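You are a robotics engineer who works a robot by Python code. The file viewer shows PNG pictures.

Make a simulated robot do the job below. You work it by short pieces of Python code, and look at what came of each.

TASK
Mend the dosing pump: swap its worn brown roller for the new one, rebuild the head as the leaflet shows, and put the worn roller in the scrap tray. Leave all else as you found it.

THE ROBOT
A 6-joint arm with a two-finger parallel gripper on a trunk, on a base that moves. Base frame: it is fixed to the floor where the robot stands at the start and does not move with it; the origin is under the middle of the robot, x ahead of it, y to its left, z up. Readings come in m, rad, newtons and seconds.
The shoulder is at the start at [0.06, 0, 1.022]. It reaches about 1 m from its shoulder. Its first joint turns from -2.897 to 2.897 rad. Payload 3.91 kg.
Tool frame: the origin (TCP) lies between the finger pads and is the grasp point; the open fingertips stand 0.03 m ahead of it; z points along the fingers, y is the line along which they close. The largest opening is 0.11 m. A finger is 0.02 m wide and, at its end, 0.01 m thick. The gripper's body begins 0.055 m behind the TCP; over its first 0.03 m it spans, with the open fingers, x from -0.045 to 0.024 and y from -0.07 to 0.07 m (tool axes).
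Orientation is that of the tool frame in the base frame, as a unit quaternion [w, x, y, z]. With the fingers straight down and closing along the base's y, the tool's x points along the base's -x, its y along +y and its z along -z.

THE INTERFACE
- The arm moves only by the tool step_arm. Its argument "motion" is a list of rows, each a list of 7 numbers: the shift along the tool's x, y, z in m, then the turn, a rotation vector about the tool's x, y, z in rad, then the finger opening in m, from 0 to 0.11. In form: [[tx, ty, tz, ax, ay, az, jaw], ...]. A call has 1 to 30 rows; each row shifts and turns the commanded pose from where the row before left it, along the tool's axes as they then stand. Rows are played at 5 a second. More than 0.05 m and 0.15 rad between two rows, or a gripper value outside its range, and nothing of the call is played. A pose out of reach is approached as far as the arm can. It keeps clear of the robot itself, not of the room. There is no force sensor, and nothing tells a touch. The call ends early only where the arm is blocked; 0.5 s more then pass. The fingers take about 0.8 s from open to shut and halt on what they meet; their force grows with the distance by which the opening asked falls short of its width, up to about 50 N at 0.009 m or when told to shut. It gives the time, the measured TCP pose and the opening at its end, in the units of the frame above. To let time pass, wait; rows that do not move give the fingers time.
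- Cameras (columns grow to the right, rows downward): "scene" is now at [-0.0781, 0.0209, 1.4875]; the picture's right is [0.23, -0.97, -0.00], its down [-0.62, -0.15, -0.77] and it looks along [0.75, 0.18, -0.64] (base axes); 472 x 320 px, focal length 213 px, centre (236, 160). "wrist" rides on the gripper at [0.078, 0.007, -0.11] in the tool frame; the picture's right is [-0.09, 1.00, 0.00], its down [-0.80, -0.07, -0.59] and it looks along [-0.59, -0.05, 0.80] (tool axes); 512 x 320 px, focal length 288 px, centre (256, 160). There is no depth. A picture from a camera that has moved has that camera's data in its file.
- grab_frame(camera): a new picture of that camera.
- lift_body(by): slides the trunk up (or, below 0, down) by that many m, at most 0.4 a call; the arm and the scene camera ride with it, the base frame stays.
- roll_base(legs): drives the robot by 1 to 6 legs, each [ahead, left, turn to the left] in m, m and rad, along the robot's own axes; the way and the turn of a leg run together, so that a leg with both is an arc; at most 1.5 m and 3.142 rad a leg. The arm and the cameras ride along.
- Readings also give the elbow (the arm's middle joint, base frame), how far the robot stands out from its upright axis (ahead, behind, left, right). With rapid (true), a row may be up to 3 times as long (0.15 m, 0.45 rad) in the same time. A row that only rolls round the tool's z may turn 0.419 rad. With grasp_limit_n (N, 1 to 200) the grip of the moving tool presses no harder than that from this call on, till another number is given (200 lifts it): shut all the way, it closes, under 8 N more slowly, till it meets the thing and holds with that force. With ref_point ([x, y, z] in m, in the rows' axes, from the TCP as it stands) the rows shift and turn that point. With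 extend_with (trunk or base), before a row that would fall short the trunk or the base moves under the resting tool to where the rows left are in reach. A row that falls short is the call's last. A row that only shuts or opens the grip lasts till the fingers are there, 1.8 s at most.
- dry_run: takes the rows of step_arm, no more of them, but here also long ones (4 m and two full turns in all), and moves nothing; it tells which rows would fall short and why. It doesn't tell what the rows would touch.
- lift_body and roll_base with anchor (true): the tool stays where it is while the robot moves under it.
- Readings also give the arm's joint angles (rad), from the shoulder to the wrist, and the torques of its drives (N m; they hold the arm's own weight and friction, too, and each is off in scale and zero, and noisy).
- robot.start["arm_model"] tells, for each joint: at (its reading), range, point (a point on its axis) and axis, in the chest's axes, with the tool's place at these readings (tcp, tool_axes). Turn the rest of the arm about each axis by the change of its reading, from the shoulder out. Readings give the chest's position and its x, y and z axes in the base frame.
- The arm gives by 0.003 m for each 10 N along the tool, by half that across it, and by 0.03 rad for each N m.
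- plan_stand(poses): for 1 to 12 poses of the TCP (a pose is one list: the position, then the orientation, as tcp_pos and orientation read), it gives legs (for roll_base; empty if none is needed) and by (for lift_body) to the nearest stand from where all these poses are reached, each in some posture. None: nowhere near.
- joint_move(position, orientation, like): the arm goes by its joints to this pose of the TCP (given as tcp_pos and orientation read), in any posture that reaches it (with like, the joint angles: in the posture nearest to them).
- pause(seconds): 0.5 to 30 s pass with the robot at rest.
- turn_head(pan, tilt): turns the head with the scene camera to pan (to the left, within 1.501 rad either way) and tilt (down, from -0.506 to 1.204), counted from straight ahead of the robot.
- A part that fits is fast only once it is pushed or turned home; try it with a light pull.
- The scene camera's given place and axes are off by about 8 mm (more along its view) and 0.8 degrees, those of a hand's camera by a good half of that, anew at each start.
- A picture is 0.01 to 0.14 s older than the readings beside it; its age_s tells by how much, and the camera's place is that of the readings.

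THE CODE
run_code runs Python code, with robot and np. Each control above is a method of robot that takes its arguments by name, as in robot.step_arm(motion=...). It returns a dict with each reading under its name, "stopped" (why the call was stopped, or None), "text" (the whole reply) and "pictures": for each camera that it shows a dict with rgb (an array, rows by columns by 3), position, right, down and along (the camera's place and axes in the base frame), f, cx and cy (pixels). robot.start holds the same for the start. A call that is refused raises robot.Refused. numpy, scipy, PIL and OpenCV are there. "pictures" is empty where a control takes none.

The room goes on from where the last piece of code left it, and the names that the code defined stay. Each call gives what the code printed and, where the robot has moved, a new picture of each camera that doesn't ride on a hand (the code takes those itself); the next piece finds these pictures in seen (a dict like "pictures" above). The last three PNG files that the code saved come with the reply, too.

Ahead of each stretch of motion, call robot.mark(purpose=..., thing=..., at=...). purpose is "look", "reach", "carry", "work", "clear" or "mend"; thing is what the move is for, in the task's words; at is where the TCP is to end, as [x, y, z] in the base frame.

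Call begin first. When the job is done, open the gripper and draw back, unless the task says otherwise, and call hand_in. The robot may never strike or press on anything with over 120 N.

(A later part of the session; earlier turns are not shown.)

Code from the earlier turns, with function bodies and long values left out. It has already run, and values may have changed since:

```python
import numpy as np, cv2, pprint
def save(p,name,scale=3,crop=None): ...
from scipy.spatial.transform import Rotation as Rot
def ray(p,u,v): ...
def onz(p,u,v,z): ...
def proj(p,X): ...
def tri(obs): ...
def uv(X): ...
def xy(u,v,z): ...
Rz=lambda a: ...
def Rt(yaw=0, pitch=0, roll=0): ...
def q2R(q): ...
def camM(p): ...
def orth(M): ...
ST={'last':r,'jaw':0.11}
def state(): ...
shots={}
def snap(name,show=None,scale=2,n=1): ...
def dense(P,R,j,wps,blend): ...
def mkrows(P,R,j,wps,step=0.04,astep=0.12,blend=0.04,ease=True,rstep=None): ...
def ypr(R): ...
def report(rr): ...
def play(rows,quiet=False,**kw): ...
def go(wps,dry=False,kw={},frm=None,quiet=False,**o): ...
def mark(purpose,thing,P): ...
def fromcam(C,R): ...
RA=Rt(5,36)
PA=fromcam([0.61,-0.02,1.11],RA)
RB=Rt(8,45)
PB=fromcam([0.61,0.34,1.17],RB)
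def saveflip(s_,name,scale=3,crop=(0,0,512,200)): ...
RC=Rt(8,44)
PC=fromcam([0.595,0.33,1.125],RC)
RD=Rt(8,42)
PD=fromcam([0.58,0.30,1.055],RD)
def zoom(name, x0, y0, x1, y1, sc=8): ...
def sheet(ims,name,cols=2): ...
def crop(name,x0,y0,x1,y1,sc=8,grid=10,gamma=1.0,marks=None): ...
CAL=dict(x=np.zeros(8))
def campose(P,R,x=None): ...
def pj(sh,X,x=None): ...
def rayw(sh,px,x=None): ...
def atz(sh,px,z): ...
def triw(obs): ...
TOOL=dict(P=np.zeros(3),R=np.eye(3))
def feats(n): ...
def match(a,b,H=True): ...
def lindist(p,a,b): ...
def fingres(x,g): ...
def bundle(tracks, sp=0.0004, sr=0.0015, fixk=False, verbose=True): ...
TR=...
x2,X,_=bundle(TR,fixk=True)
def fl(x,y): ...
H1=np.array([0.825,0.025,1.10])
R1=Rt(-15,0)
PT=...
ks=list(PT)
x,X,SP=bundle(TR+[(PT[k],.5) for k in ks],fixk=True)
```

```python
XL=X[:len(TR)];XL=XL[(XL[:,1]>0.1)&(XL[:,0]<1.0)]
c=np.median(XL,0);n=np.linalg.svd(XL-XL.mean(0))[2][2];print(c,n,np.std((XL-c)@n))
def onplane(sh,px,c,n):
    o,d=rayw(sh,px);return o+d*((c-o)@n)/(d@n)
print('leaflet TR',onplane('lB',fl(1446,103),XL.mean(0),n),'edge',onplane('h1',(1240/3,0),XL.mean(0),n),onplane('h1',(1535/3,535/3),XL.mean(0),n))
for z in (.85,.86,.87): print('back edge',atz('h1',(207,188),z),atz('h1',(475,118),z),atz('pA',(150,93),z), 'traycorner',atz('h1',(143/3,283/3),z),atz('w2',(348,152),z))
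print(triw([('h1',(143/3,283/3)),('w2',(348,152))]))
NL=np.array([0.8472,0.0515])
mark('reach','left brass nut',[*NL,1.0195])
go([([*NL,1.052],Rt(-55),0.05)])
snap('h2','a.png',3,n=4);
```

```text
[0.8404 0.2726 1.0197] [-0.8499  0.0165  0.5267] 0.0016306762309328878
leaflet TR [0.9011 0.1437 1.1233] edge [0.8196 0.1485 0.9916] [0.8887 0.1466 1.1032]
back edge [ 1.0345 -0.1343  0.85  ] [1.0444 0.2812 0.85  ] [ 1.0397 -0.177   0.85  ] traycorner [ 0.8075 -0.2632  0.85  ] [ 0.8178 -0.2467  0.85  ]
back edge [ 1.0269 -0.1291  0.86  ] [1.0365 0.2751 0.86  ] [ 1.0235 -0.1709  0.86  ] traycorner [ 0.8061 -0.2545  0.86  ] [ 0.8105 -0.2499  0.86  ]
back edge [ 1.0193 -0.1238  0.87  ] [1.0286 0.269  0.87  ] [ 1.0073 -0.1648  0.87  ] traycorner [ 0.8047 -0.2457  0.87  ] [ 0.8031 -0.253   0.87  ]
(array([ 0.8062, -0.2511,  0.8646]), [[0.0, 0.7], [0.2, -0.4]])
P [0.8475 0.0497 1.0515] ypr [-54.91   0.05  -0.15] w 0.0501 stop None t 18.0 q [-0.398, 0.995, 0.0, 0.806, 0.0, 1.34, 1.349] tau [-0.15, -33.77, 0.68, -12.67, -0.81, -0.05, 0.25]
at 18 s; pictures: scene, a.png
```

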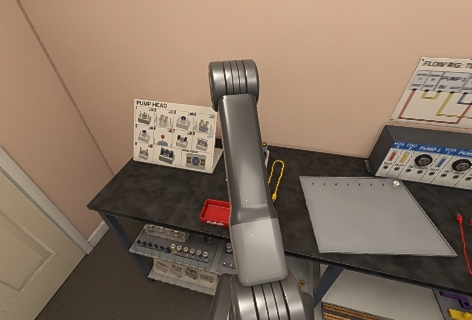

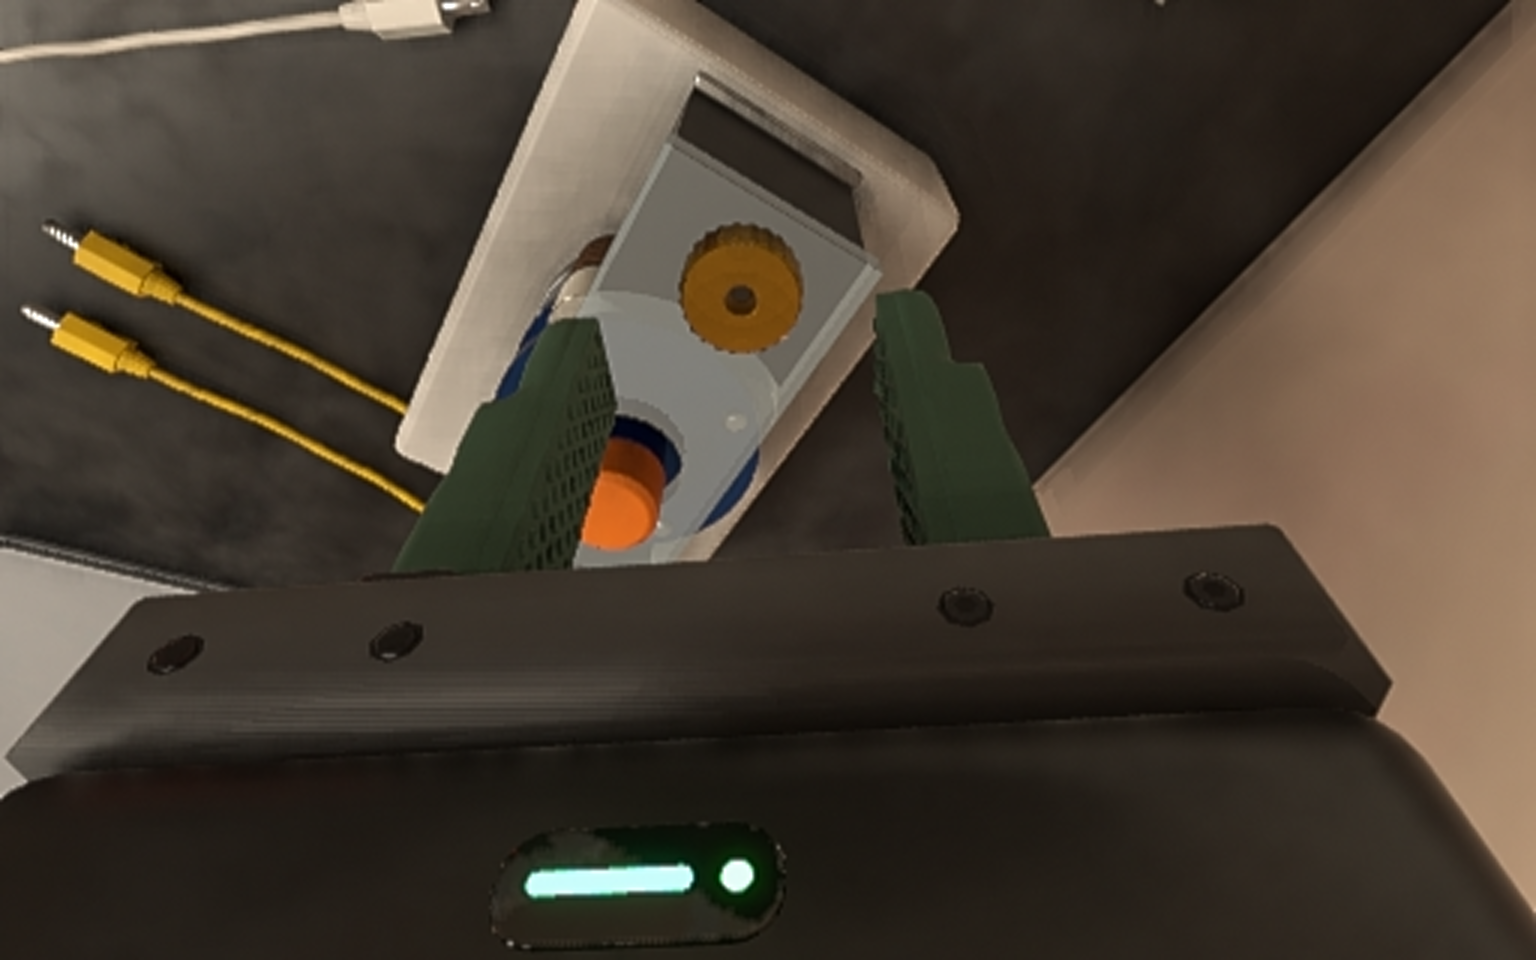

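```python
sheet([crop('h2',175,15,320,190,7,gamma=.7)],'a.png',1)
print(pj('h2',X[len(TR)]))
```

```text
[248.5976  99.3359]
at 18 s; pictures: a.png
```

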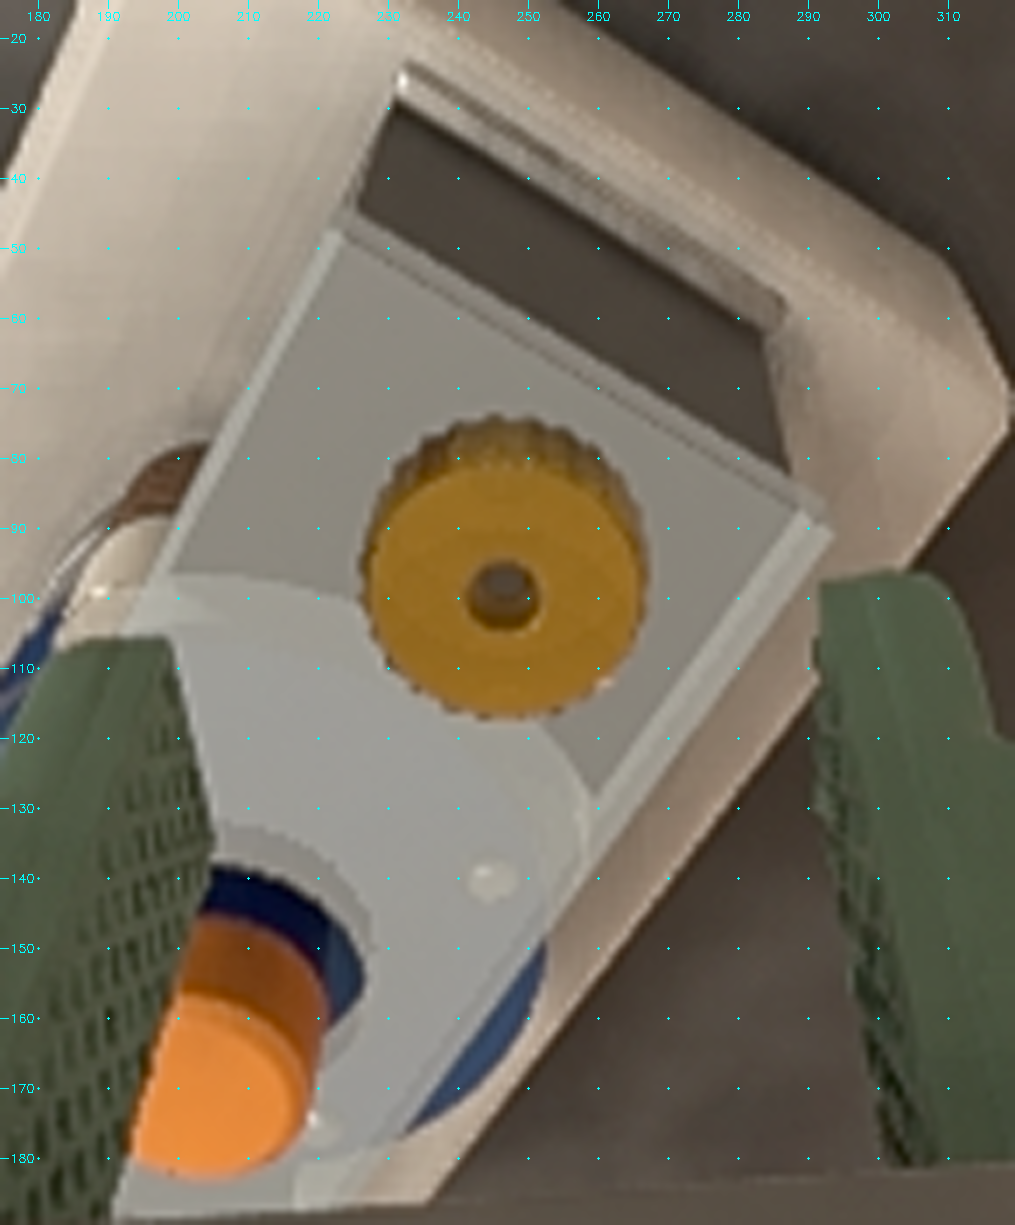

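```python
PT['nutL'].append(('h2',(246.5,99.6)))
PT['pinBL'].append(('h2',(244.8,140.5)))
PT['shoeL_in_backtop'].append(('h2',(259.5,128.5)))
PT['railL'].append(('h2',(232.2,26.2)))
PT['covBL_top']=[('h1',(314,103.5)),('h2',(293.7,90.8))]
PT['bodyFR'].append(('h2',(132.2,150)))
def refit(show=True,**k):
    ks=list(PT)
    x,X,SP=bundle(TR+[(PT[k],.5) for k in ks],fixk=True,**k)
    CAL['x']=x
    XP=dict(zip(ks,X[len(TR):]))
    if show:
        for k in ks: print(k,XP[k],triw(PT[k])[1])
    return XP,SP
XP,SP=refit()
print(atz('h2',(246.5,99.6),1.0025))
```

```text
cal [-0.8346  5.1319 -5.9958 -0.1803 -7.6703  0.9876 -0.     -0.    ] 
 sd [0.55   0.284  0.9356 2.4643 1.4776 1.0526 0.01   0.01  ] 
 fing [-0.5938  0.19    0.4041] [-0.1 -0.9  0.2  0.1 -0.1  0.5 -0.1  0.7  0.6 -0.7  0.   0.2 -0.6  0.3  0.8] rms 0.33803783216706607
   h1 [-0.28 -0.43  0.27 -1.36  0.61  0.23]
   h2 [ 0.25  0.31 -0.29  0.93 -0.38  0.05]
   lB [ 0.07 -0.27  0.35 -1.29 -0.4   0.62]
   lC [ 0.03  0.79 -0.27  1.28 -0.13 -0.76]
   lD [-0.16 -0.6   0.18  0.22 -0.04 -0.31]
   pA [ 0.07  0.04 -0.39 -0.96  0.37 -0.16]
   w2 [ 0.01  0.16  0.14  1.17 -0.51  0.47]
nutL [0.8464 0.0514 1.003 ] [[-0.7, -0.1], [0.4, 0.1], [0.5, -0.1]]
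nutR [ 0.8444 -0.0741  1.0024] [[-0.2, -0.6], [0.2, 0.4]]
cap [ 0.8447 -0.0112  1.0054] [[-0.5, 0.4], [0.5, -0.3]]
pinFL [0.8246 0.0101 0.9758] [[-0.1, 0.1], [0.1, -0.1]]
pinFR [ 0.8234 -0.0321  0.9759] [[-0.1, 0.1], [0.1, -0.1]]
pinBL [0.867  0.0093 0.9759] [[-0.8, -0.2], [0.0, 0.4], [0.6, -0.7]]
shoeL_in_bot [0.8214 0.0269 0.9219] [[-0.1, 0.1], [0.1, -0.0]]
shoeR_in_bot [ 0.8198 -0.0482  0.9216] [[-0.1, 0.4], [0.1, -0.6], [0.2, 0.1]]
shoeR_out_bot [ 0.8175 -0.0857  0.9229] [[-0.1, -0.5], [0.1, 0.2]]
shoeL_in_backtop [0.871  0.0253 0.9779] [[-0.5, -0.3], [-0.1, 0.4], [0.5, -0.5]]
covFR_bot [ 0.8171 -0.0881  0.9772] [[-1.1, 0.7], [1.2, -0.7]]
covFR_top [ 0.8162 -0.0878  0.9867] [[-0.7, 0.4], [0.7, -0.5]]
railL [0.8219 0.0676 0.927 ] [[-0.5, -0.1], [0.2, 0.1], [0.4, -0.1]]
railR [ 0.8189 -0.0891  0.9261] [[-0.1, 0.3], [-0.2, -0.8], [0.2, 0.3]]
bodyFR [ 0.7856 -0.0944  0.9171] [[-1.7, 0.3], [0.3, 0.1], [0.9, -1.1]]
covBL_top [0.8728 0.0663 0.9885] [[-0.0, 0.2], [-0.1, -0.2]]
[0.8461 0.0508 1.0025]
at 18 s; pictures: none, as the robot has not moved
```

```python
seq=[('w2',None,None),('pA',PA,RA),('lB',PB,RB),('lC',PC,RC),('lD',PD,RD),('h1',H1,R1),('h2',np.array([*NL,1.052]),Rt(-55))]
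cP,cR=shots['w2']['P'].copy(),shots['w2']['R'].copy()
for (a,_,_),(b,P,R) in zip(seq[:-1],seq[1:]):
    sa,sb=shots[a],shots[b]
    cP=cP+cR@sa['R'].T@(P-sa['P']);cR=cR@sa['R'].T@R
    print(b,'meas-cmd',np.round((sb['P']-cP)*1e3,1),np.round(Rot.from_matrix(sb['R']@cR.T).as_rotvec()*1e3,1),' meas-target',np.round((sb['P']-P)*1e3,1),np.round(Rot.from_matrix(sb['R']@R.T).as_rotvec()*1e3,1))
print(ST['last']['text'])
print(robot.dry_run(motion=[[0,0,0.01,0,0,0,0.05]]))
```

```text
pA meas-cmd [ 1.5 -0.2 -0. ] [ 1.8  2.9 -0.3]  meas-target [ 1.5 -0.2 -0. ] [ 1.8  2.9 -0.3]
lB meas-cmd [-0.7  0.1  0.3] [ 3.3 -1.3 -1.8]  meas-target [-2.5  0.5 -0.3] [ 1.5 -4.2 -1.5]
lC meas-cmd [-1.4  0.3 -0.7] [-2.2 -0.4 -2.2]  meas-target [-0.7  0.  -0.9] [-5.5  1.  -0.4]
lD meas-cmd [-0.4  2.4  0.6] [-1.6 -6.6 -4.2]  meas-target [1.1 2.3 1.3] [ 0.6 -6.3 -2. ]
h1 meas-cmd [-0.7  2.7  1.3] [ 0.9 -2.  -2.5]  meas-target [ 1.3  0.7 -0.6] [2.5 4.6 1.7]
h2 meas-cmd [-0.3  0.9  0.8] [-1.3 -0.4 -1. ]  meas-target [ 0.3 -1.8 -0.5] [-2.2  1.6  1.5]
clock: 18.0
tcp_pos: [0.8167, 0.2318, 1.0515]
orientation: [0.0, 0.361, 0.933, -0.001]
width: 0.0501
joint angles: [-0.398, 0.995, 0.0, 0.806, 0.0, 1.34, 1.349]
joint torques: [-0.15, -33.77, 0.68, -12.67, -0.81, -0.05, 0.25]
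elbow: [0.5005, 0.09, 1.3874]
joints allow a turn about the tool's z of: [1.571, -4.363]
trunk travel left (down, up): [-0.527, 0.013]
robot x, y, heading: [0.1667, -0.1131, 0.216]
stands out: [0.767, 0.28, 0.31, 0.28]
chest position: [0.1692, -0.1125, 1.1118]
chest axes: [[0.9772, 0.2123, -0.0018], [-0.2123, 0.9772, -0.0009], [0.0016, 0.0013, 1.0]]
head pan, tilt: [0.236, 0.688]
{'stopped': None, 'text': 'every row is in reach', 'every row is in reach': '', 'pictures': {}}
at 18 s; pictures: scene
```

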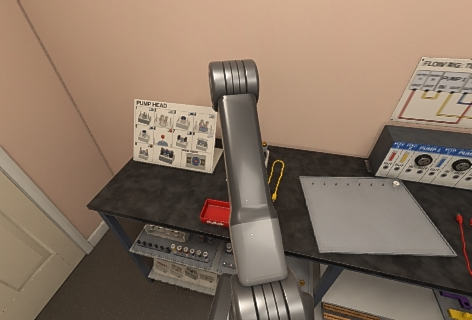

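```python
CMD=dict(P=cP,R=cR);LOG=[]
def play(rows,quiet=False,**kw):
    for i in range(0,len(rows),30):
        rr=robot.step_arm(motion=rows[i:i+30],**kw); ST['last']=rr; ST['jaw']=rows[i:i+30][-1][6]
        for rw in rows[i:i+30]:
            CMD['P']=CMD['P']+CMD['R']@np.array(rw[:3]);CMD['R']=CMD['R']@Rot.from_rotvec(rw[3:6]).as_matrix()
        if rr['stopped']: print('STOPPED',rr['text']); break
    P,R,_,_=state();LOG.append((P,R,dict(CMD),rr['joint angles'],rr['joint torques'],rr['width']))
    if not quiet: print('P',P,'ypr',np.round(ypr(R),2),'m-c',np.round((P-CMD['P'])*1e3,1),np.round(Rot.from_matrix(R@CMD['R'].T).as_rotvec()*1e3,1),'w',rr['width'],'t',rr['clock'],'q7',rr['joint angles'][6],'tau',rr['joint torques'])
    return rr
def grip(j,lim=None,**k):
    return play([[0,0,0,0,0,0,j]],**({'grasp_limit_n':lim} if lim else {}),**k)
NL=np.array([0.8462,0.0510])
mark('reach','left brass nut',[*NL,1.0195])
go([([*NL,1.0195],Rt(-55),0.036)],step=0.015)
snap('n0')
grip(0.0,30);snap('n1',n=3)
mark('work','left brass nut',[*NL,1.0215])
play([[0,0,-0.001,0,0,0,0],[0,0,-0.001,0,0,0,0]]);snap('n2',n=3)
sheet([crop(k,180,50,320,190,5,gamma=.7) for k in ('n0','n1','n2')],'a.png',3)
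```

```text
P [0.8477 0.0509 1.0195] ypr [-54.88  -0.02  -0.05] m-c [1.2 0.7 0.8] [-1.5  0.5  1.1] w 0.0357 t 19.8 q7 1.351 tau [0.08, -34.27, 0.47, -11.98, -0.75, 0.07, 0.22]
P [0.8462 0.0519 1.0181] ypr [-54.96  -0.03  -0.31] m-c [-0.3  1.8 -0.6] [-4.1  4.4 -0.3] w 0.0245 t 20.8 q7 1.353 tau [-0.5, -35.48, 0.78, -11.88, -0.51, -0.49, 0.26]
P [0.8462 0.0519 1.0182] ypr [-55.01  -0.04  -0.33] m-c [-0.3  1.8 -2.5] [-4.2  4.7 -1.1] w 0.0245 t 21.4 q7 1.354 tau [-0.83, -39.19, 0.44, -14.29, -0.79, -0.28, 0.25]
at 21 s; pictures: scene
```

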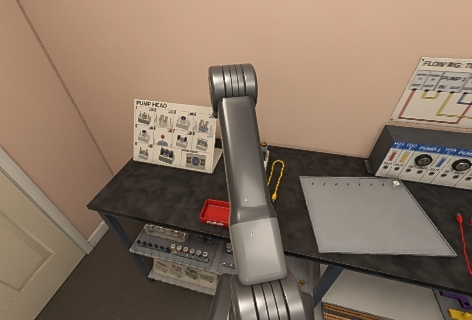

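```python
def twist(deg,dz=0,j=0.0,rate=0.33,**k):
    # deg>0: counter-clockwise seen from above; dz>0: up
    a=np.radians(deg);n=int(np.ceil(abs(a)/rate))+1
    wg=np.ones(n)
    if n>=3: wg[0]=.5;wg[-1]=.5
    wg/=wg.sum()
    if dz!=0 and abs(a)*wg.max()>0.149:
        n=int(np.ceil(abs(a)/0.145))+1;wg=np.ones(n);wg[0]=.5;wg[-1]=.5;wg/=wg.sum()
    return play([[0,0,float(-dz*x),0,0,float(-a*x),j] for x in wg],**k)
twist(45,rate=.2);snap('n3',n=3)
sheet([crop(k,180,50,320,190,5,gamma=.7) for k in ('n0','n1','n2','n3')],'b.png',2)
```

```text
P [0.8466 0.0503 1.0189] ypr [-9.81  0.02 -0.07] m-c [ 0.2  0.1 -1.8] [-2.5 -0.6  2.3] w 0.0244 t 22.8 q7 0.567 tau [-0.84, -38.06, 0.81, -14.6, -0.6, -0.42, 0.11]
at 23 s; pictures: scene, b.png
```

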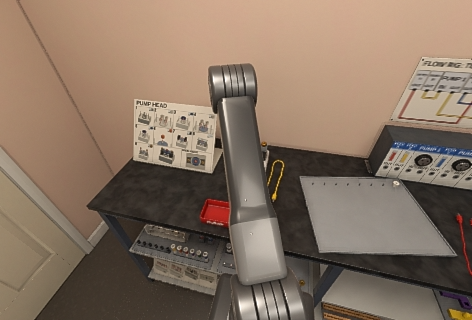

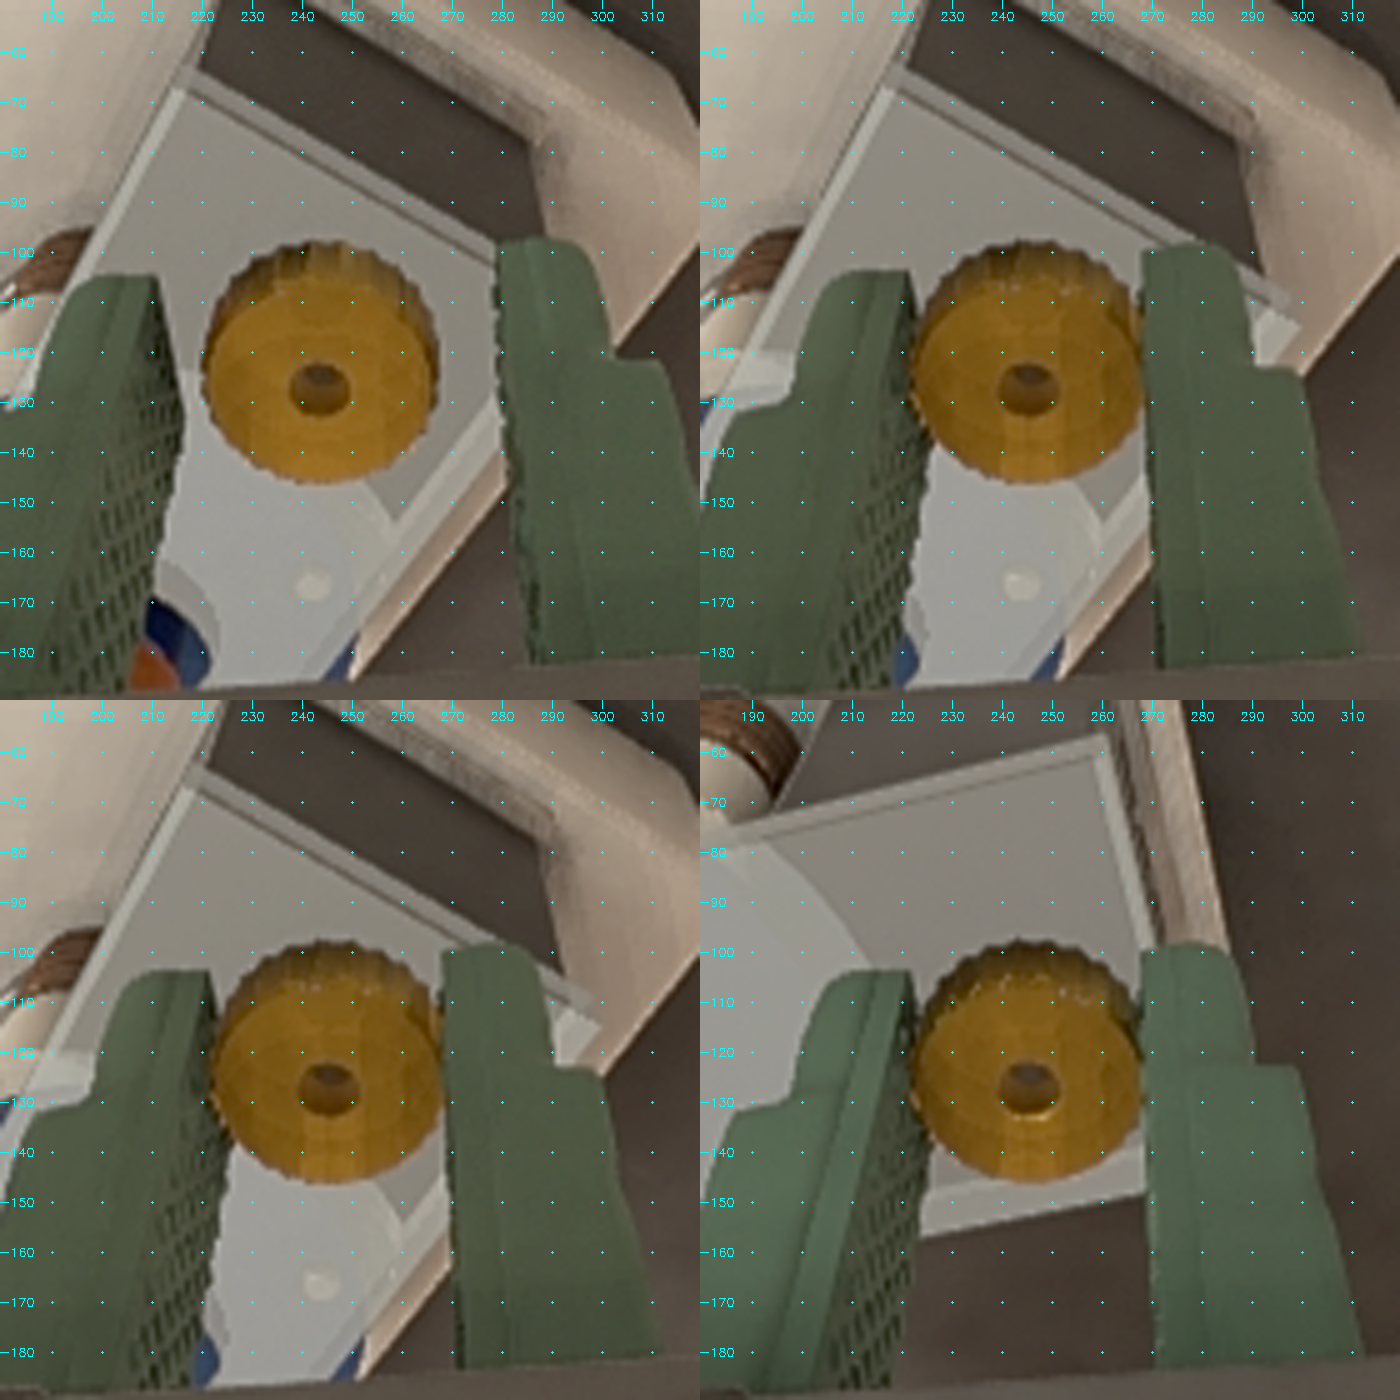

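```python
twist(160);snap('n4','a.png',2.5,n=3);
```

```text
P [0.8448 0.0521 1.0205] ypr [150.35   0.18   0.27] m-c [-1.7  2.  -0.2] [-3.9  4.6  5.2] w 0.0229 t 25.1 q7 -2.227 tau [0.76, -36.65, 0.71, -15.24, -1.32, -1.04, 0.29]
at 25 s; pictures: scene, a.png
```

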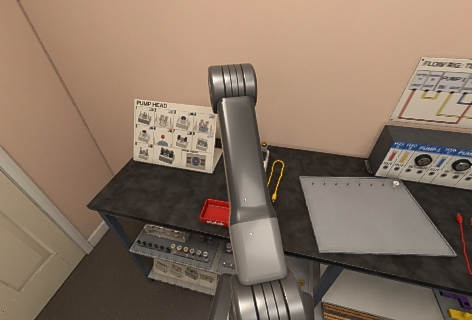

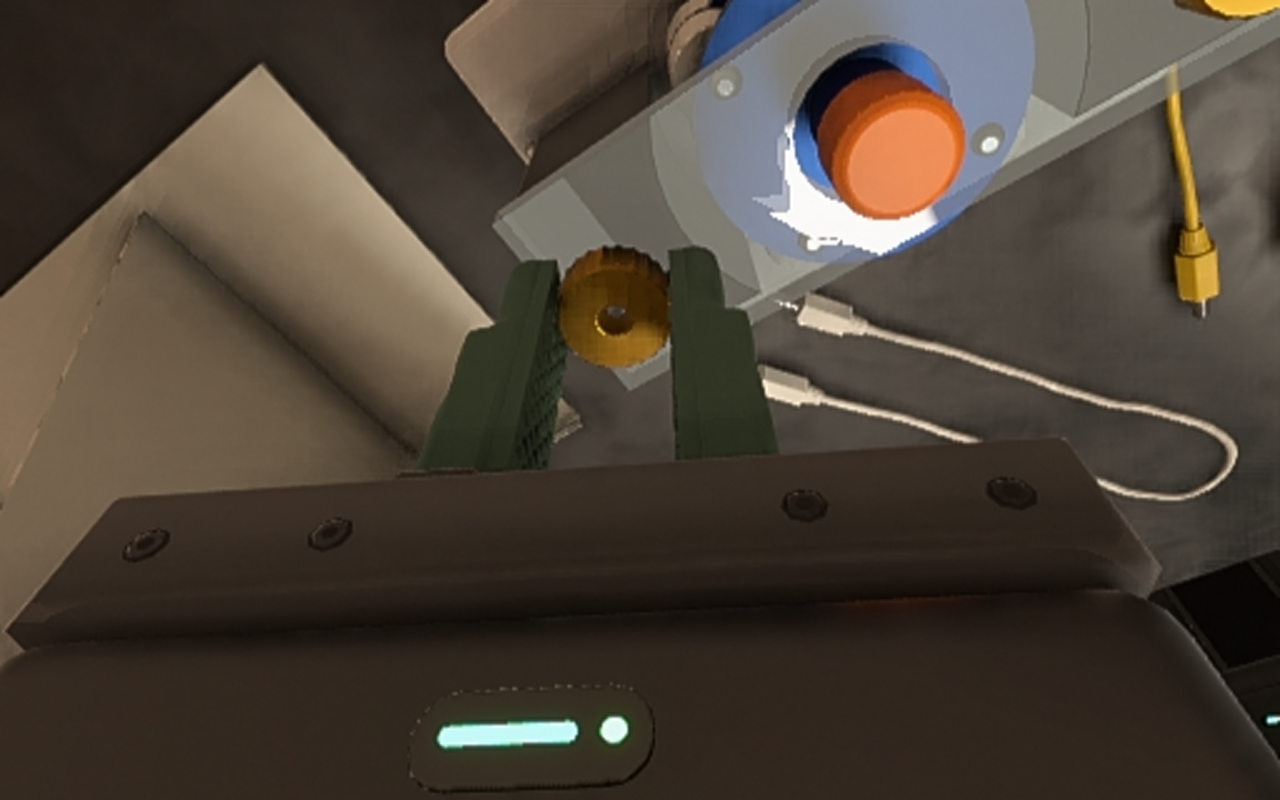

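```python
sheet([crop(k,210,90,282,155,10,gamma=.6) for k in ('n1','n3','n4')],'a.png',2)
sheet([crop('n4',170,0,512,165,4,gamma=.7,marks=[pj('n4',v) for v in XP.values()])],'b.png',1)
print(ST['last']['text'])
```

```text
clock: 25.1
tcp_pos: [0.8135, 0.2336, 1.0205]
orientation: [0.002, 0.989, -0.149, -0.001]
width: 0.0229
joint angles: [-0.401, 1.026, 0.0, 0.836, 0.0, 1.283, -2.227]
joint torques: [0.76, -36.65, 0.71, -15.24, -1.32, -1.04, 0.29]
elbow: [0.504, 0.0982, 1.3796]
joints allow a turn about the tool's z of: [5.236, -0.698]
trunk travel left (down, up): [-0.527, 0.013]
robot x, y, heading: [0.1666, -0.1132, 0.216]
stands out: [0.796, 0.28, 0.314, 0.28]
chest position: [0.1687, -0.1126, 1.1118]
chest axes: [[0.9772, 0.2122, -0.0014], [-0.2122, 0.9772, -0.0009], [0.0012, 0.0012, 1.0]]
head pan, tilt: [0.236, 0.688]
at 25 s; pictures: a.png, b.png
```

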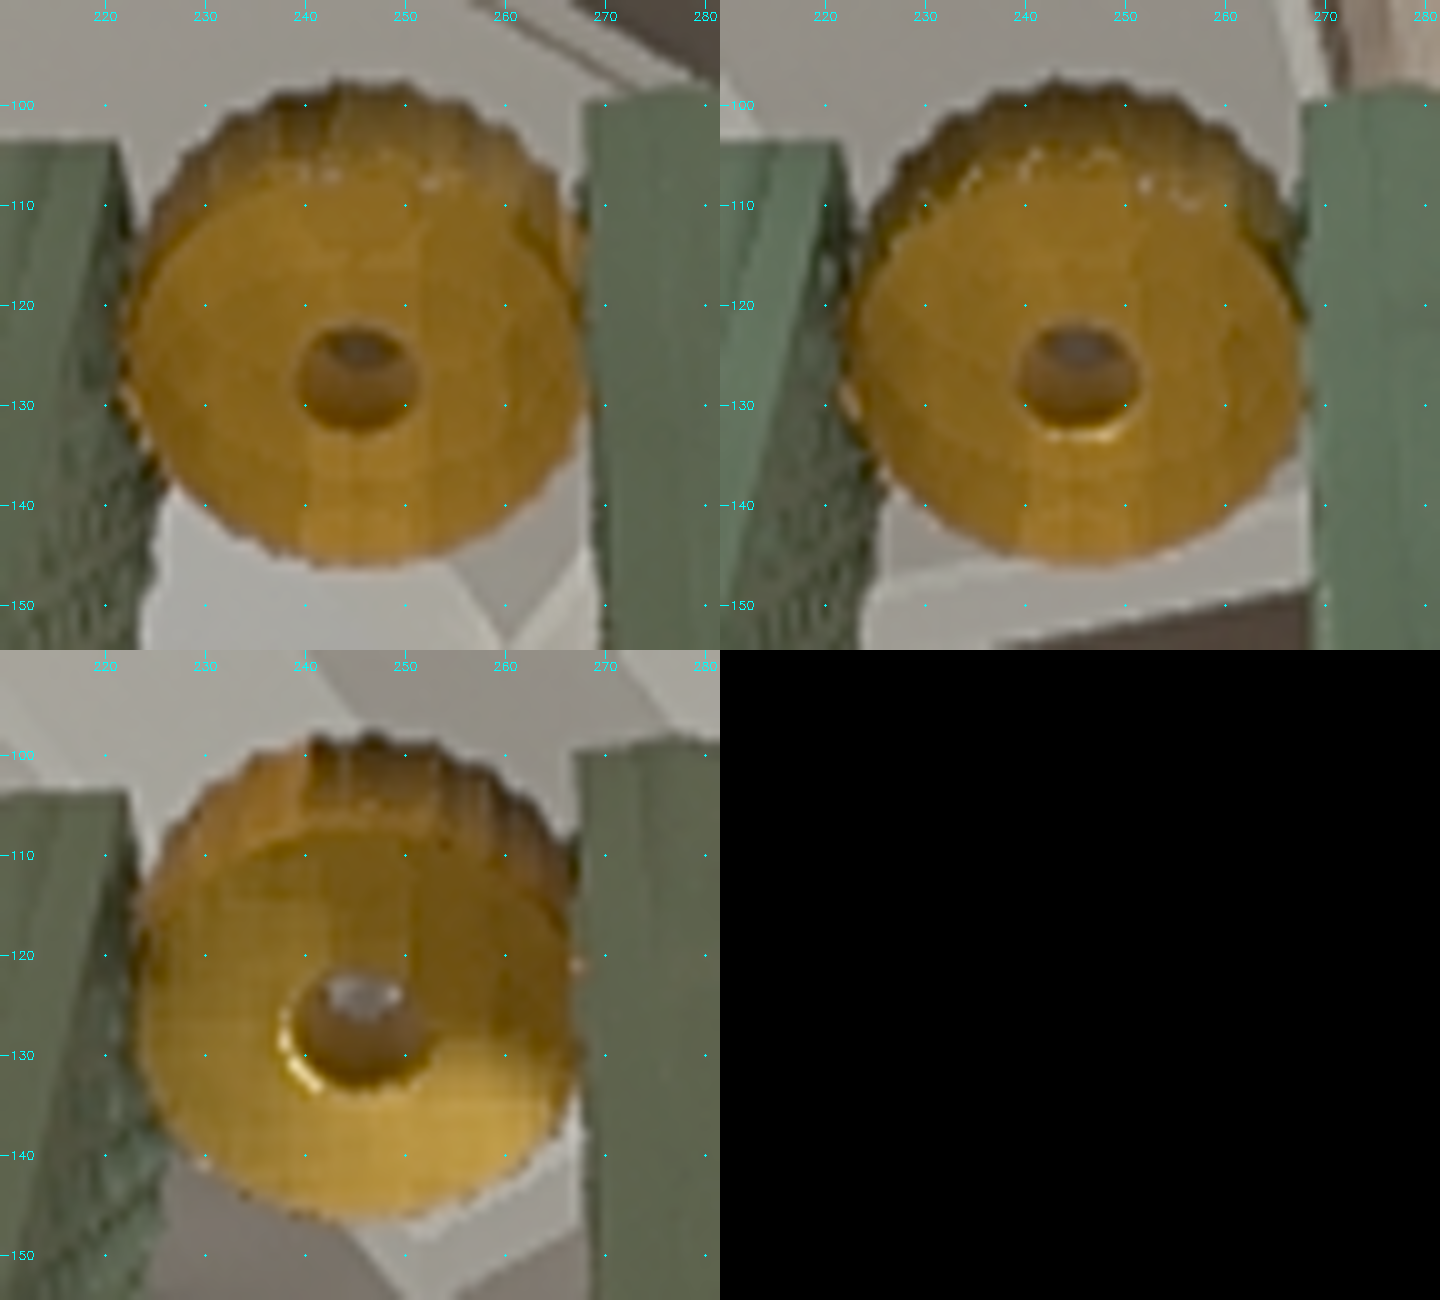

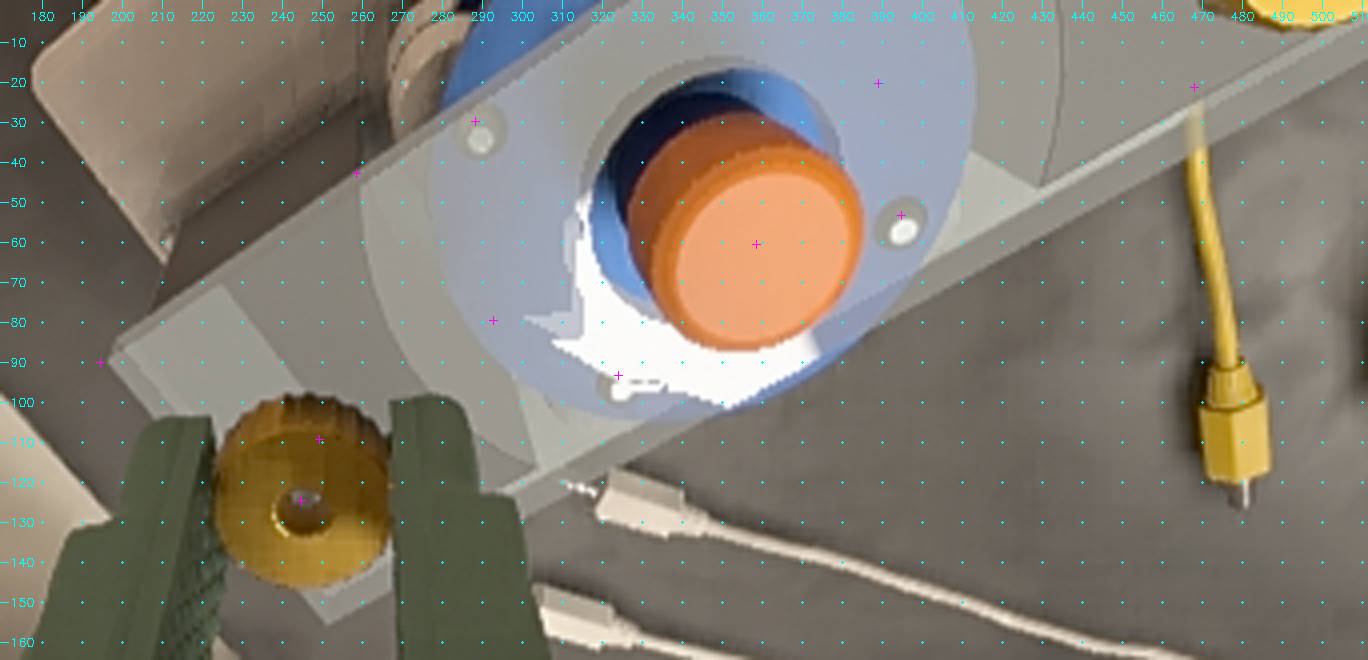

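```python
play([[0,0,-0.0015,0,0,0,0],[0,0,-0.0015,0,0,0,0]]);snap('n5',n=3)
sheet([crop(k,210,90,282,155,10,gamma=.6) for k in ('n4','n5')]+[crop(k,275,10,420,100,5,gamma=.8) for k in ('n4','n5')],'a.png',2)
```

```text
P [0.8448 0.0521 1.0205] ypr [150.39   0.26   0.28] m-c [-1.7  2.  -3.2] [-3.3  5.9  5.8] w 0.0229 t 25.6 q7 -2.229 tau [0.69, -41.24, 0.77, -16.66, -1.63, -0.96, 0.17]
at 26 s; pictures: scene, a.png
```

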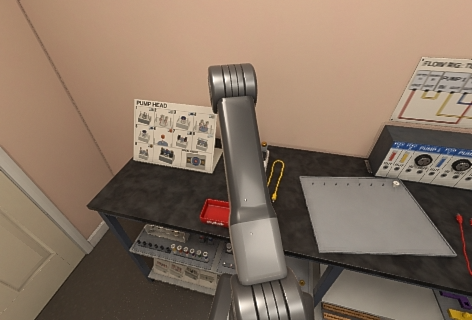

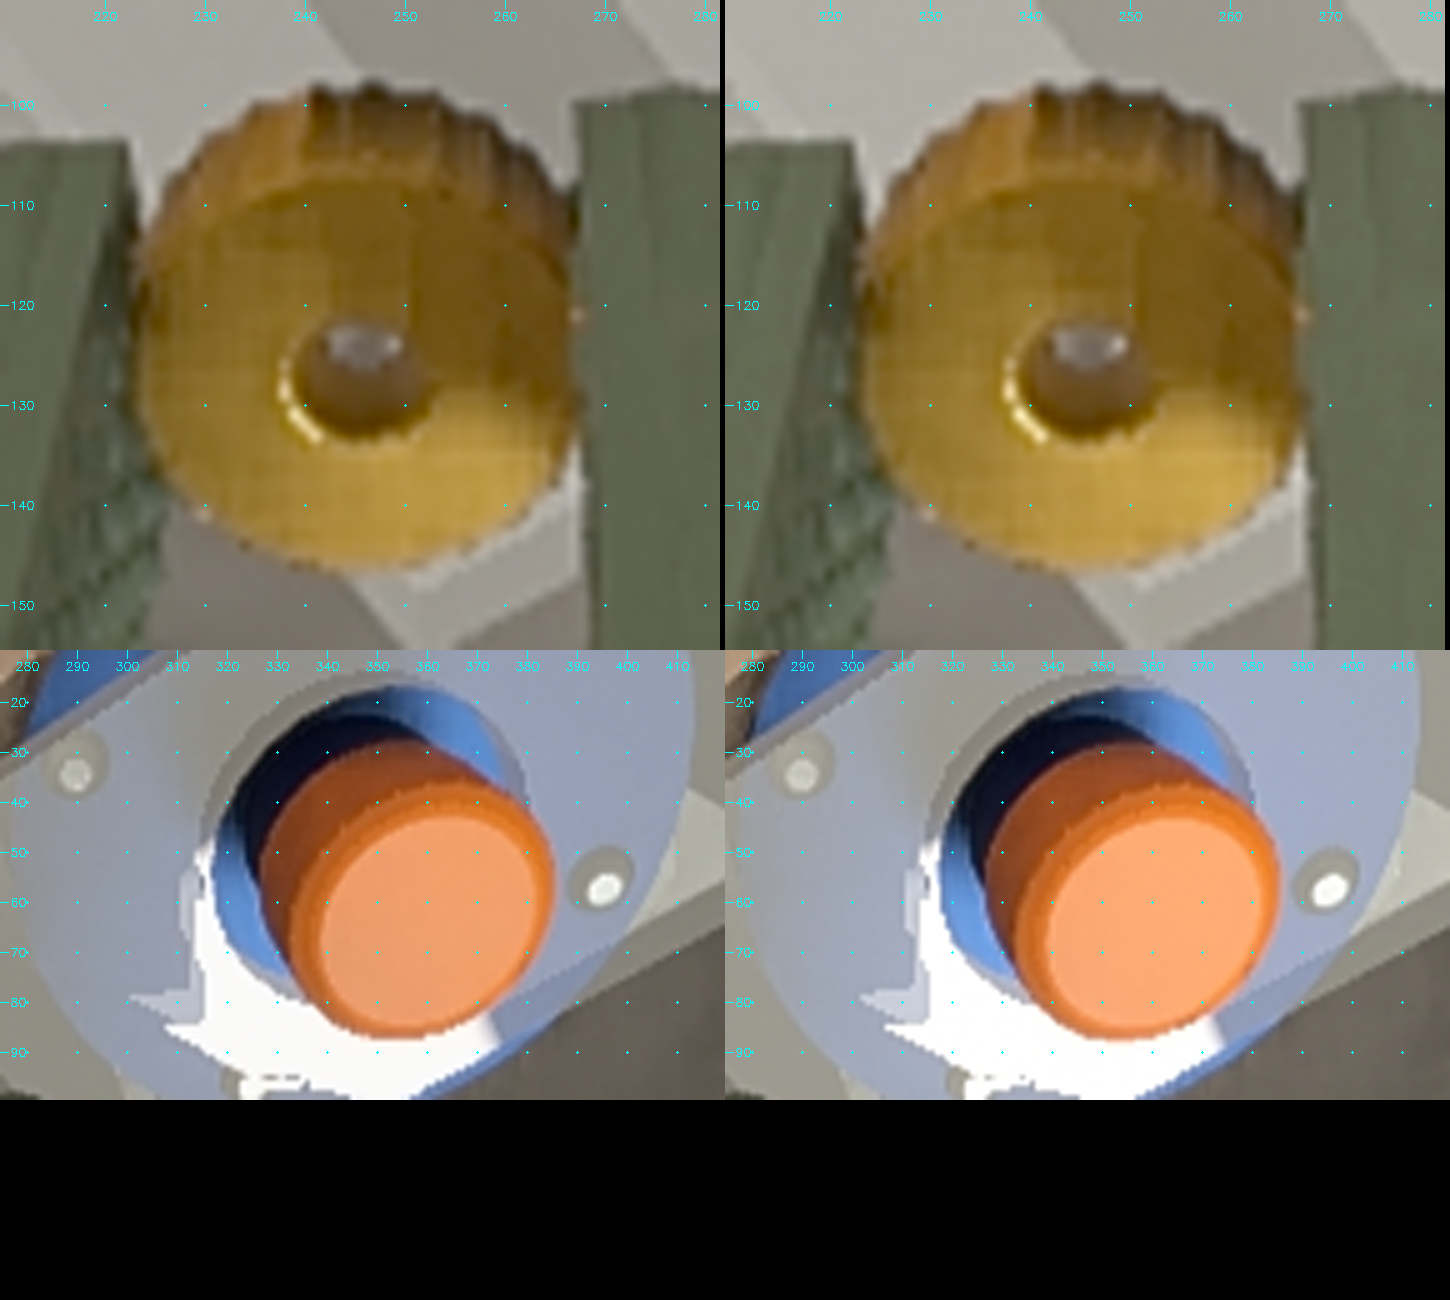

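```python
mark('work','left brass nut',[*NL,1.0205])
play([[0,0,0.003,0,0,0,0],[0,0,0,0,0,0,0.036]])
twist(-235,j=0.036,rate=0.41);snap('n6',n=3)
sheet([crop(k,195,55,310,165,6,gamma=.7,marks=[pj(k,v) for v in XP.values()]) for k in ('n0','n6')],'a.png',2)
```

```text
P [0.8455 0.0513 1.0201] ypr [150.04   0.12  -0.05] m-c [-1.   1.1 -0.6] [ 0.5  0.9 -0.2] w 0.0363 t 26.5 q7 -2.222 tau [-0.1, -35.55, 0.45, -11.49, -0.85, -0.05, 0.24]
P [0.8445 0.0529 1.0214] ypr [-85.14   0.22   0.04] m-c [-1.9  2.8  0.7] [-5.1 -1.5 -3.4] w 0.0363 t 29.3 q7 1.885 tau [-0.21, -33.55, 0.28, -11.5, -0.67, 0.1, 0.15]
at 29 s; pictures: scene, a.png
```

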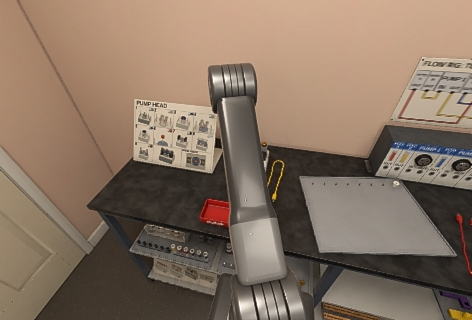

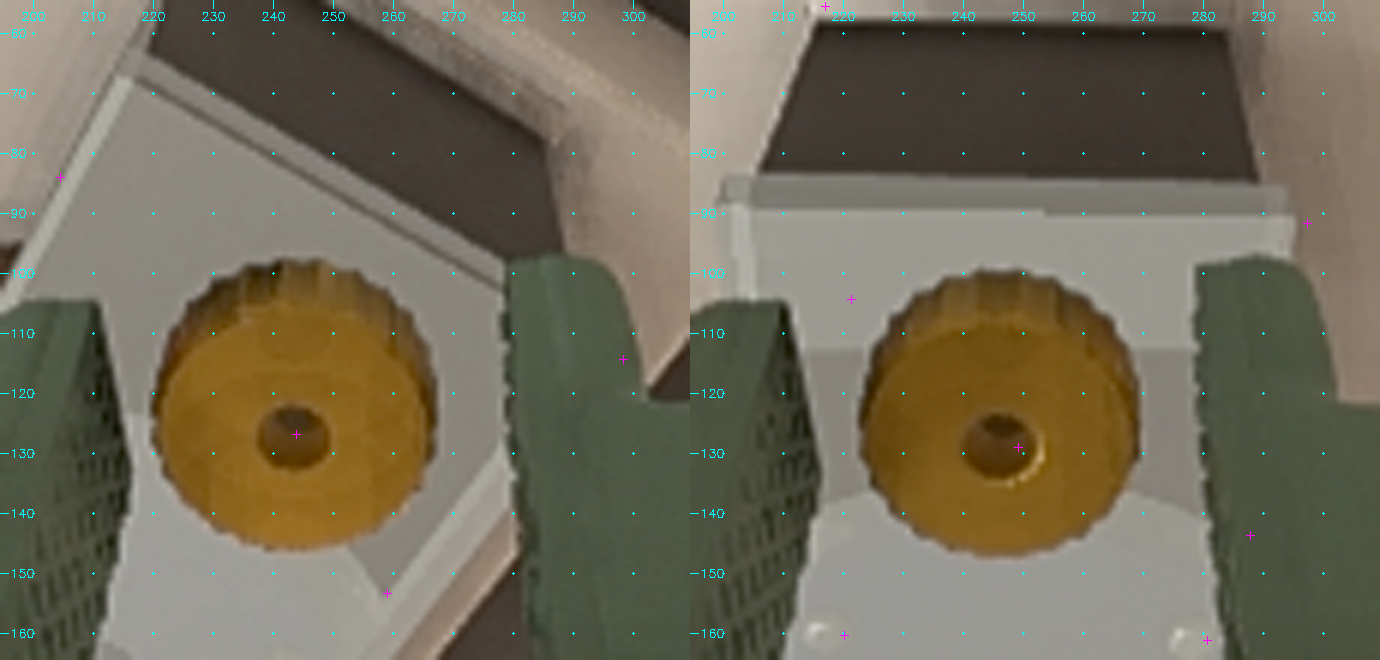

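```python
def stretch(im):
    im=im.astype(float);lo,hi=np.percentile(im,0.5,axis=(0,1)),np.percentile(im,99.5,axis=(0,1))
    return np.clip((im-lo)/(hi-lo)*255,0,255).astype(np.uint8)
snap('n6',n=12)
ims=[]
for k in ('n0','n1','n3','n4','n5','n6'):
    im=shots[k]['rgb'].copy();im[115:140,232:260]=stretch(im[115:140,232:260]);ims.append(crop(im,232,115,260,140,18,grid=5))
    a=shots[k]['rgb'].astype(float);c={'n0':243,'n6':246}.get(k,245)
    print(k,np.round(a[119:138,c:c+2,2].mean(1)).astype(int),'\n  ',np.round(a[119:138,c:c+2,0].mean(1)).astype(int))
sheet(ims,'a.png',3)
for l in LOG: print(l[3],l[4],l[5])
```

```text
n0 [12 12 18 20  6 12 12  8 11  8  4  3  0  0  7 18 13 13 16] 
   [105 104 100  84  50  42  40  44  56  60  58  56  56  62  90 114 117 119 121]
n1 [ 9  8 17 17  4  9 11  7  9  6  4  4  0  0  4 14 10 10 10] 
   [ 96  93  94  77  45  38  39  42  54  58  56  54  50  51  79 103 104 107 106]
n3 [ 9 11 18 18 14 20 20 14 12  8  5  2  0  0 40 14  7 10 12] 
   [ 95  94  90  71  47  42  43  44  52  54  52  50  46  66 130 112 104 105 106]
n4 [ 6  7 11 28 48 43 43 35 16  8  6  4  2  0  0 25 36 26 24] 
   [ 72  72  68  69  74  62  63  62  52  52  51  49  46  44  62 118 147 142 141]
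n5 [12 13 16 30 47 48 49 41 18 10  6  6  2  0  0 26 42 29 28] 
   [ 88  89  82  80  78  70  70  70  59  58  57  55  51  48  68 126 162 156 155]
n6 [ 8  8  8 11 20  4  1  3  2 10  6  4  4  2  0  0 28 11 11] 
   [ 85  86  86  86  84  50  34  33  37  52  54  53  52  51  50  65 113 102 102]
[-0.4, 1.028, 0.0, 0.833, 0.003, 1.281, 1.351] [0.08, -34.27, 0.47, -11.98, -0.75, 0.07, 0.22] 0.0357
[-0.4, 1.028, 0.0, 0.833, 0.002, 1.283, 1.353] [-0.5, -35.48, 0.78, -11.88, -0.51, -0.49, 0.26] 0.0245
[-0.4, 1.028, 0.0, 0.834, 0.002, 1.283, 1.354] [-0.83, -39.19, 0.44, -14.29, -0.79, -0.28, 0.25] 0.0245
[-0.401, 1.026, 0.0, 0.836, 0.0, 1.279, 0.567] [-0.84, -38.06, 0.81, -14.6, -0.6, -0.42, 0.11] 0.0244
[-0.401, 1.026, 0.0, 0.836, 0.0, 1.283, -2.227] [0.76, -36.65, 0.71, -15.24, -1.32, -1.04, 0.29] 0.0229
[-0.401, 1.025, 0.0, 0.836, 0.0, 1.285, -2.229] [0.69, -41.24, 0.77, -16.66, -1.63, -0.96, 0.17] 0.0229
[-0.401, 1.025, 0.0, 0.838, -0.002, 1.276, -2.222] [-0.1, -35.55, 0.45, -11.49, -0.85, -0.05, 0.24] 0.0363
[-0.403, 1.023, 0.0, 0.84, -0.002, 1.278, 1.885] [-0.21, -33.55, 0.28, -11.5, -0.67, 0.1, 0.15] 0.0363
at 29 s; pictures: a.png
```

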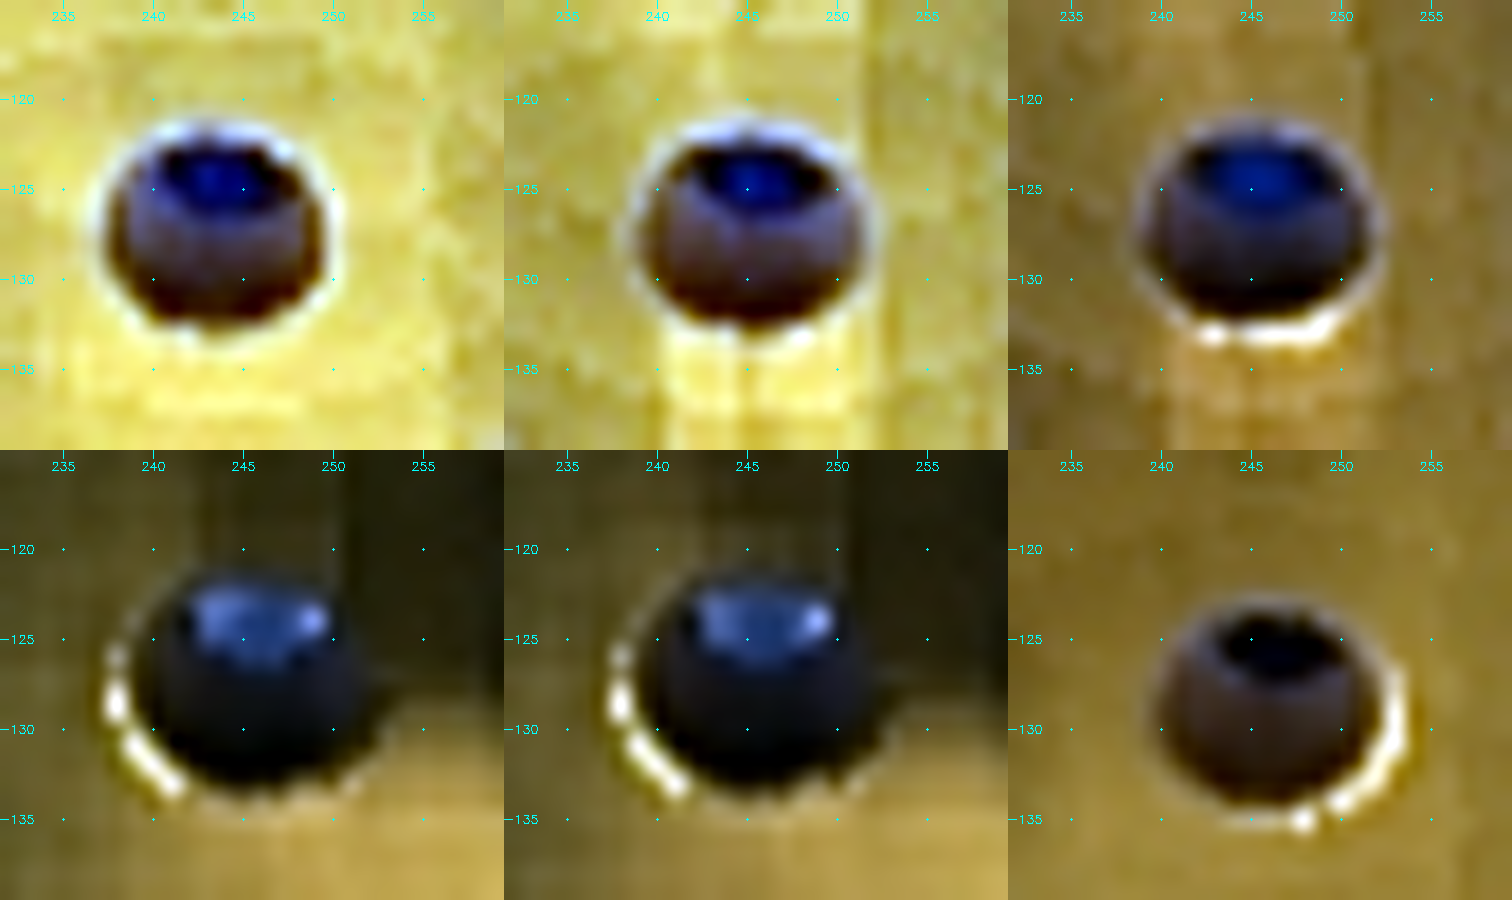

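```python
print(CMD['P'],ypr(CMD['R']),pj(TOOL,[[0,0,.0175],[0,0,.0165],[-.001,0,.0175],[0,.001,.0175]]))
grip(0.0,30);snap('n7',n=4)
play([[0,0,-0.002,0,0,0,0]])
twist(270,rate=.4);snap('n8',n=6)
ims=[]
for k in ('n7','n8'):
    im=shots[k]['rgb'].copy();im[115:140,232:260]=stretch(im[115:140,232:260]);ims.append(crop(im,232,115,260,140,18,grid=5))
    a=shots[k]['rgb'].astype(float);c=245
    print(k,np.round(a[119:138,c:c+2,2].mean(1)).astype(int),'\n  ',np.round(a[119:138,c:c+2,0].mean(1)).astype(int))
sheet(ims+[crop(k,210,90,282,155,8,gamma=.6) for k in ('n7','n8')],'a.png',2)
for l in LOG[-3:]: print(l[3],l[4],l[5])
```

```text
[0.8464 0.0501 1.0207] [-84.9439  -0.0793  -0.0188] [[245.6885 127.6563]
 [245.6259 128.6058]
 [245.8979 129.275 ]
 [247.551  127.5115]]
P [0.8447 0.0528 1.0211] ypr [-84.83  -0.05  -0.19] m-c [-1.7  2.6  0.4] [-0.7  2.9  2. ] w 0.0243 t 30.2 q7 1.874 tau [0.46, -35.26, 0.69, -12.49, -0.96, -0.46, 0.21]
P [0.8448 0.0527 1.0211] ypr [-84.81  -0.04  -0.21] m-c [-1.6  2.6 -1.6] [-1.   3.2  2.4] w 0.0243 t 30.7 q7 1.874 tau [0.91, -38.82, 0.44, -14.03, -1.23, -0.17, 0.2]
P [0.8464 0.0521 1.022 ] ypr [-174.84    0.38    0.08] m-c [-0.1  1.9 -0.7] [-3.4  6.   1.8] w 0.0235 t 33.7 q7 -2.836 tau [0.05, -37.53, 0.54, -14.31, -0.82, -0.02, 0.21]
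n7 [ 4  4  4  8 16  6  2  4  2  8  6  3  2  0  0  0 25 10  9] 
   [ 74  75  74  76  75  50  34  32  38  54  58  57  55  52  48  58 102  93  92]
n8 [24 28 27 14  0  0  0  6  8  6  4  4  2  0  0 16 80 46 44] 
   [121 128 122  90  48  30  32  46  54  53  51  48  46  42  50 121 222 206 208]
[-0.4, 1.025, 0.0, 0.834, 0.003, 1.285, 1.874] [0.46, -35.26, 0.69, -12.49, -0.96, -0.46, 0.21] 0.0243
[-0.4, 1.025, 0.0, 0.836, 0.003, 1.285, 1.874] [0.91, -38.82, 0.44, -14.03, -1.23, -0.17, 0.2] 0.0243
[-0.401, 1.025, 0.0, 0.833, 0.0, 1.286, -2.836] [0.05, -37.53, 0.54, -14.31, -0.82, -0.02, 0.21] 0.0235
at 34 s; pictures: scene, a.png
```

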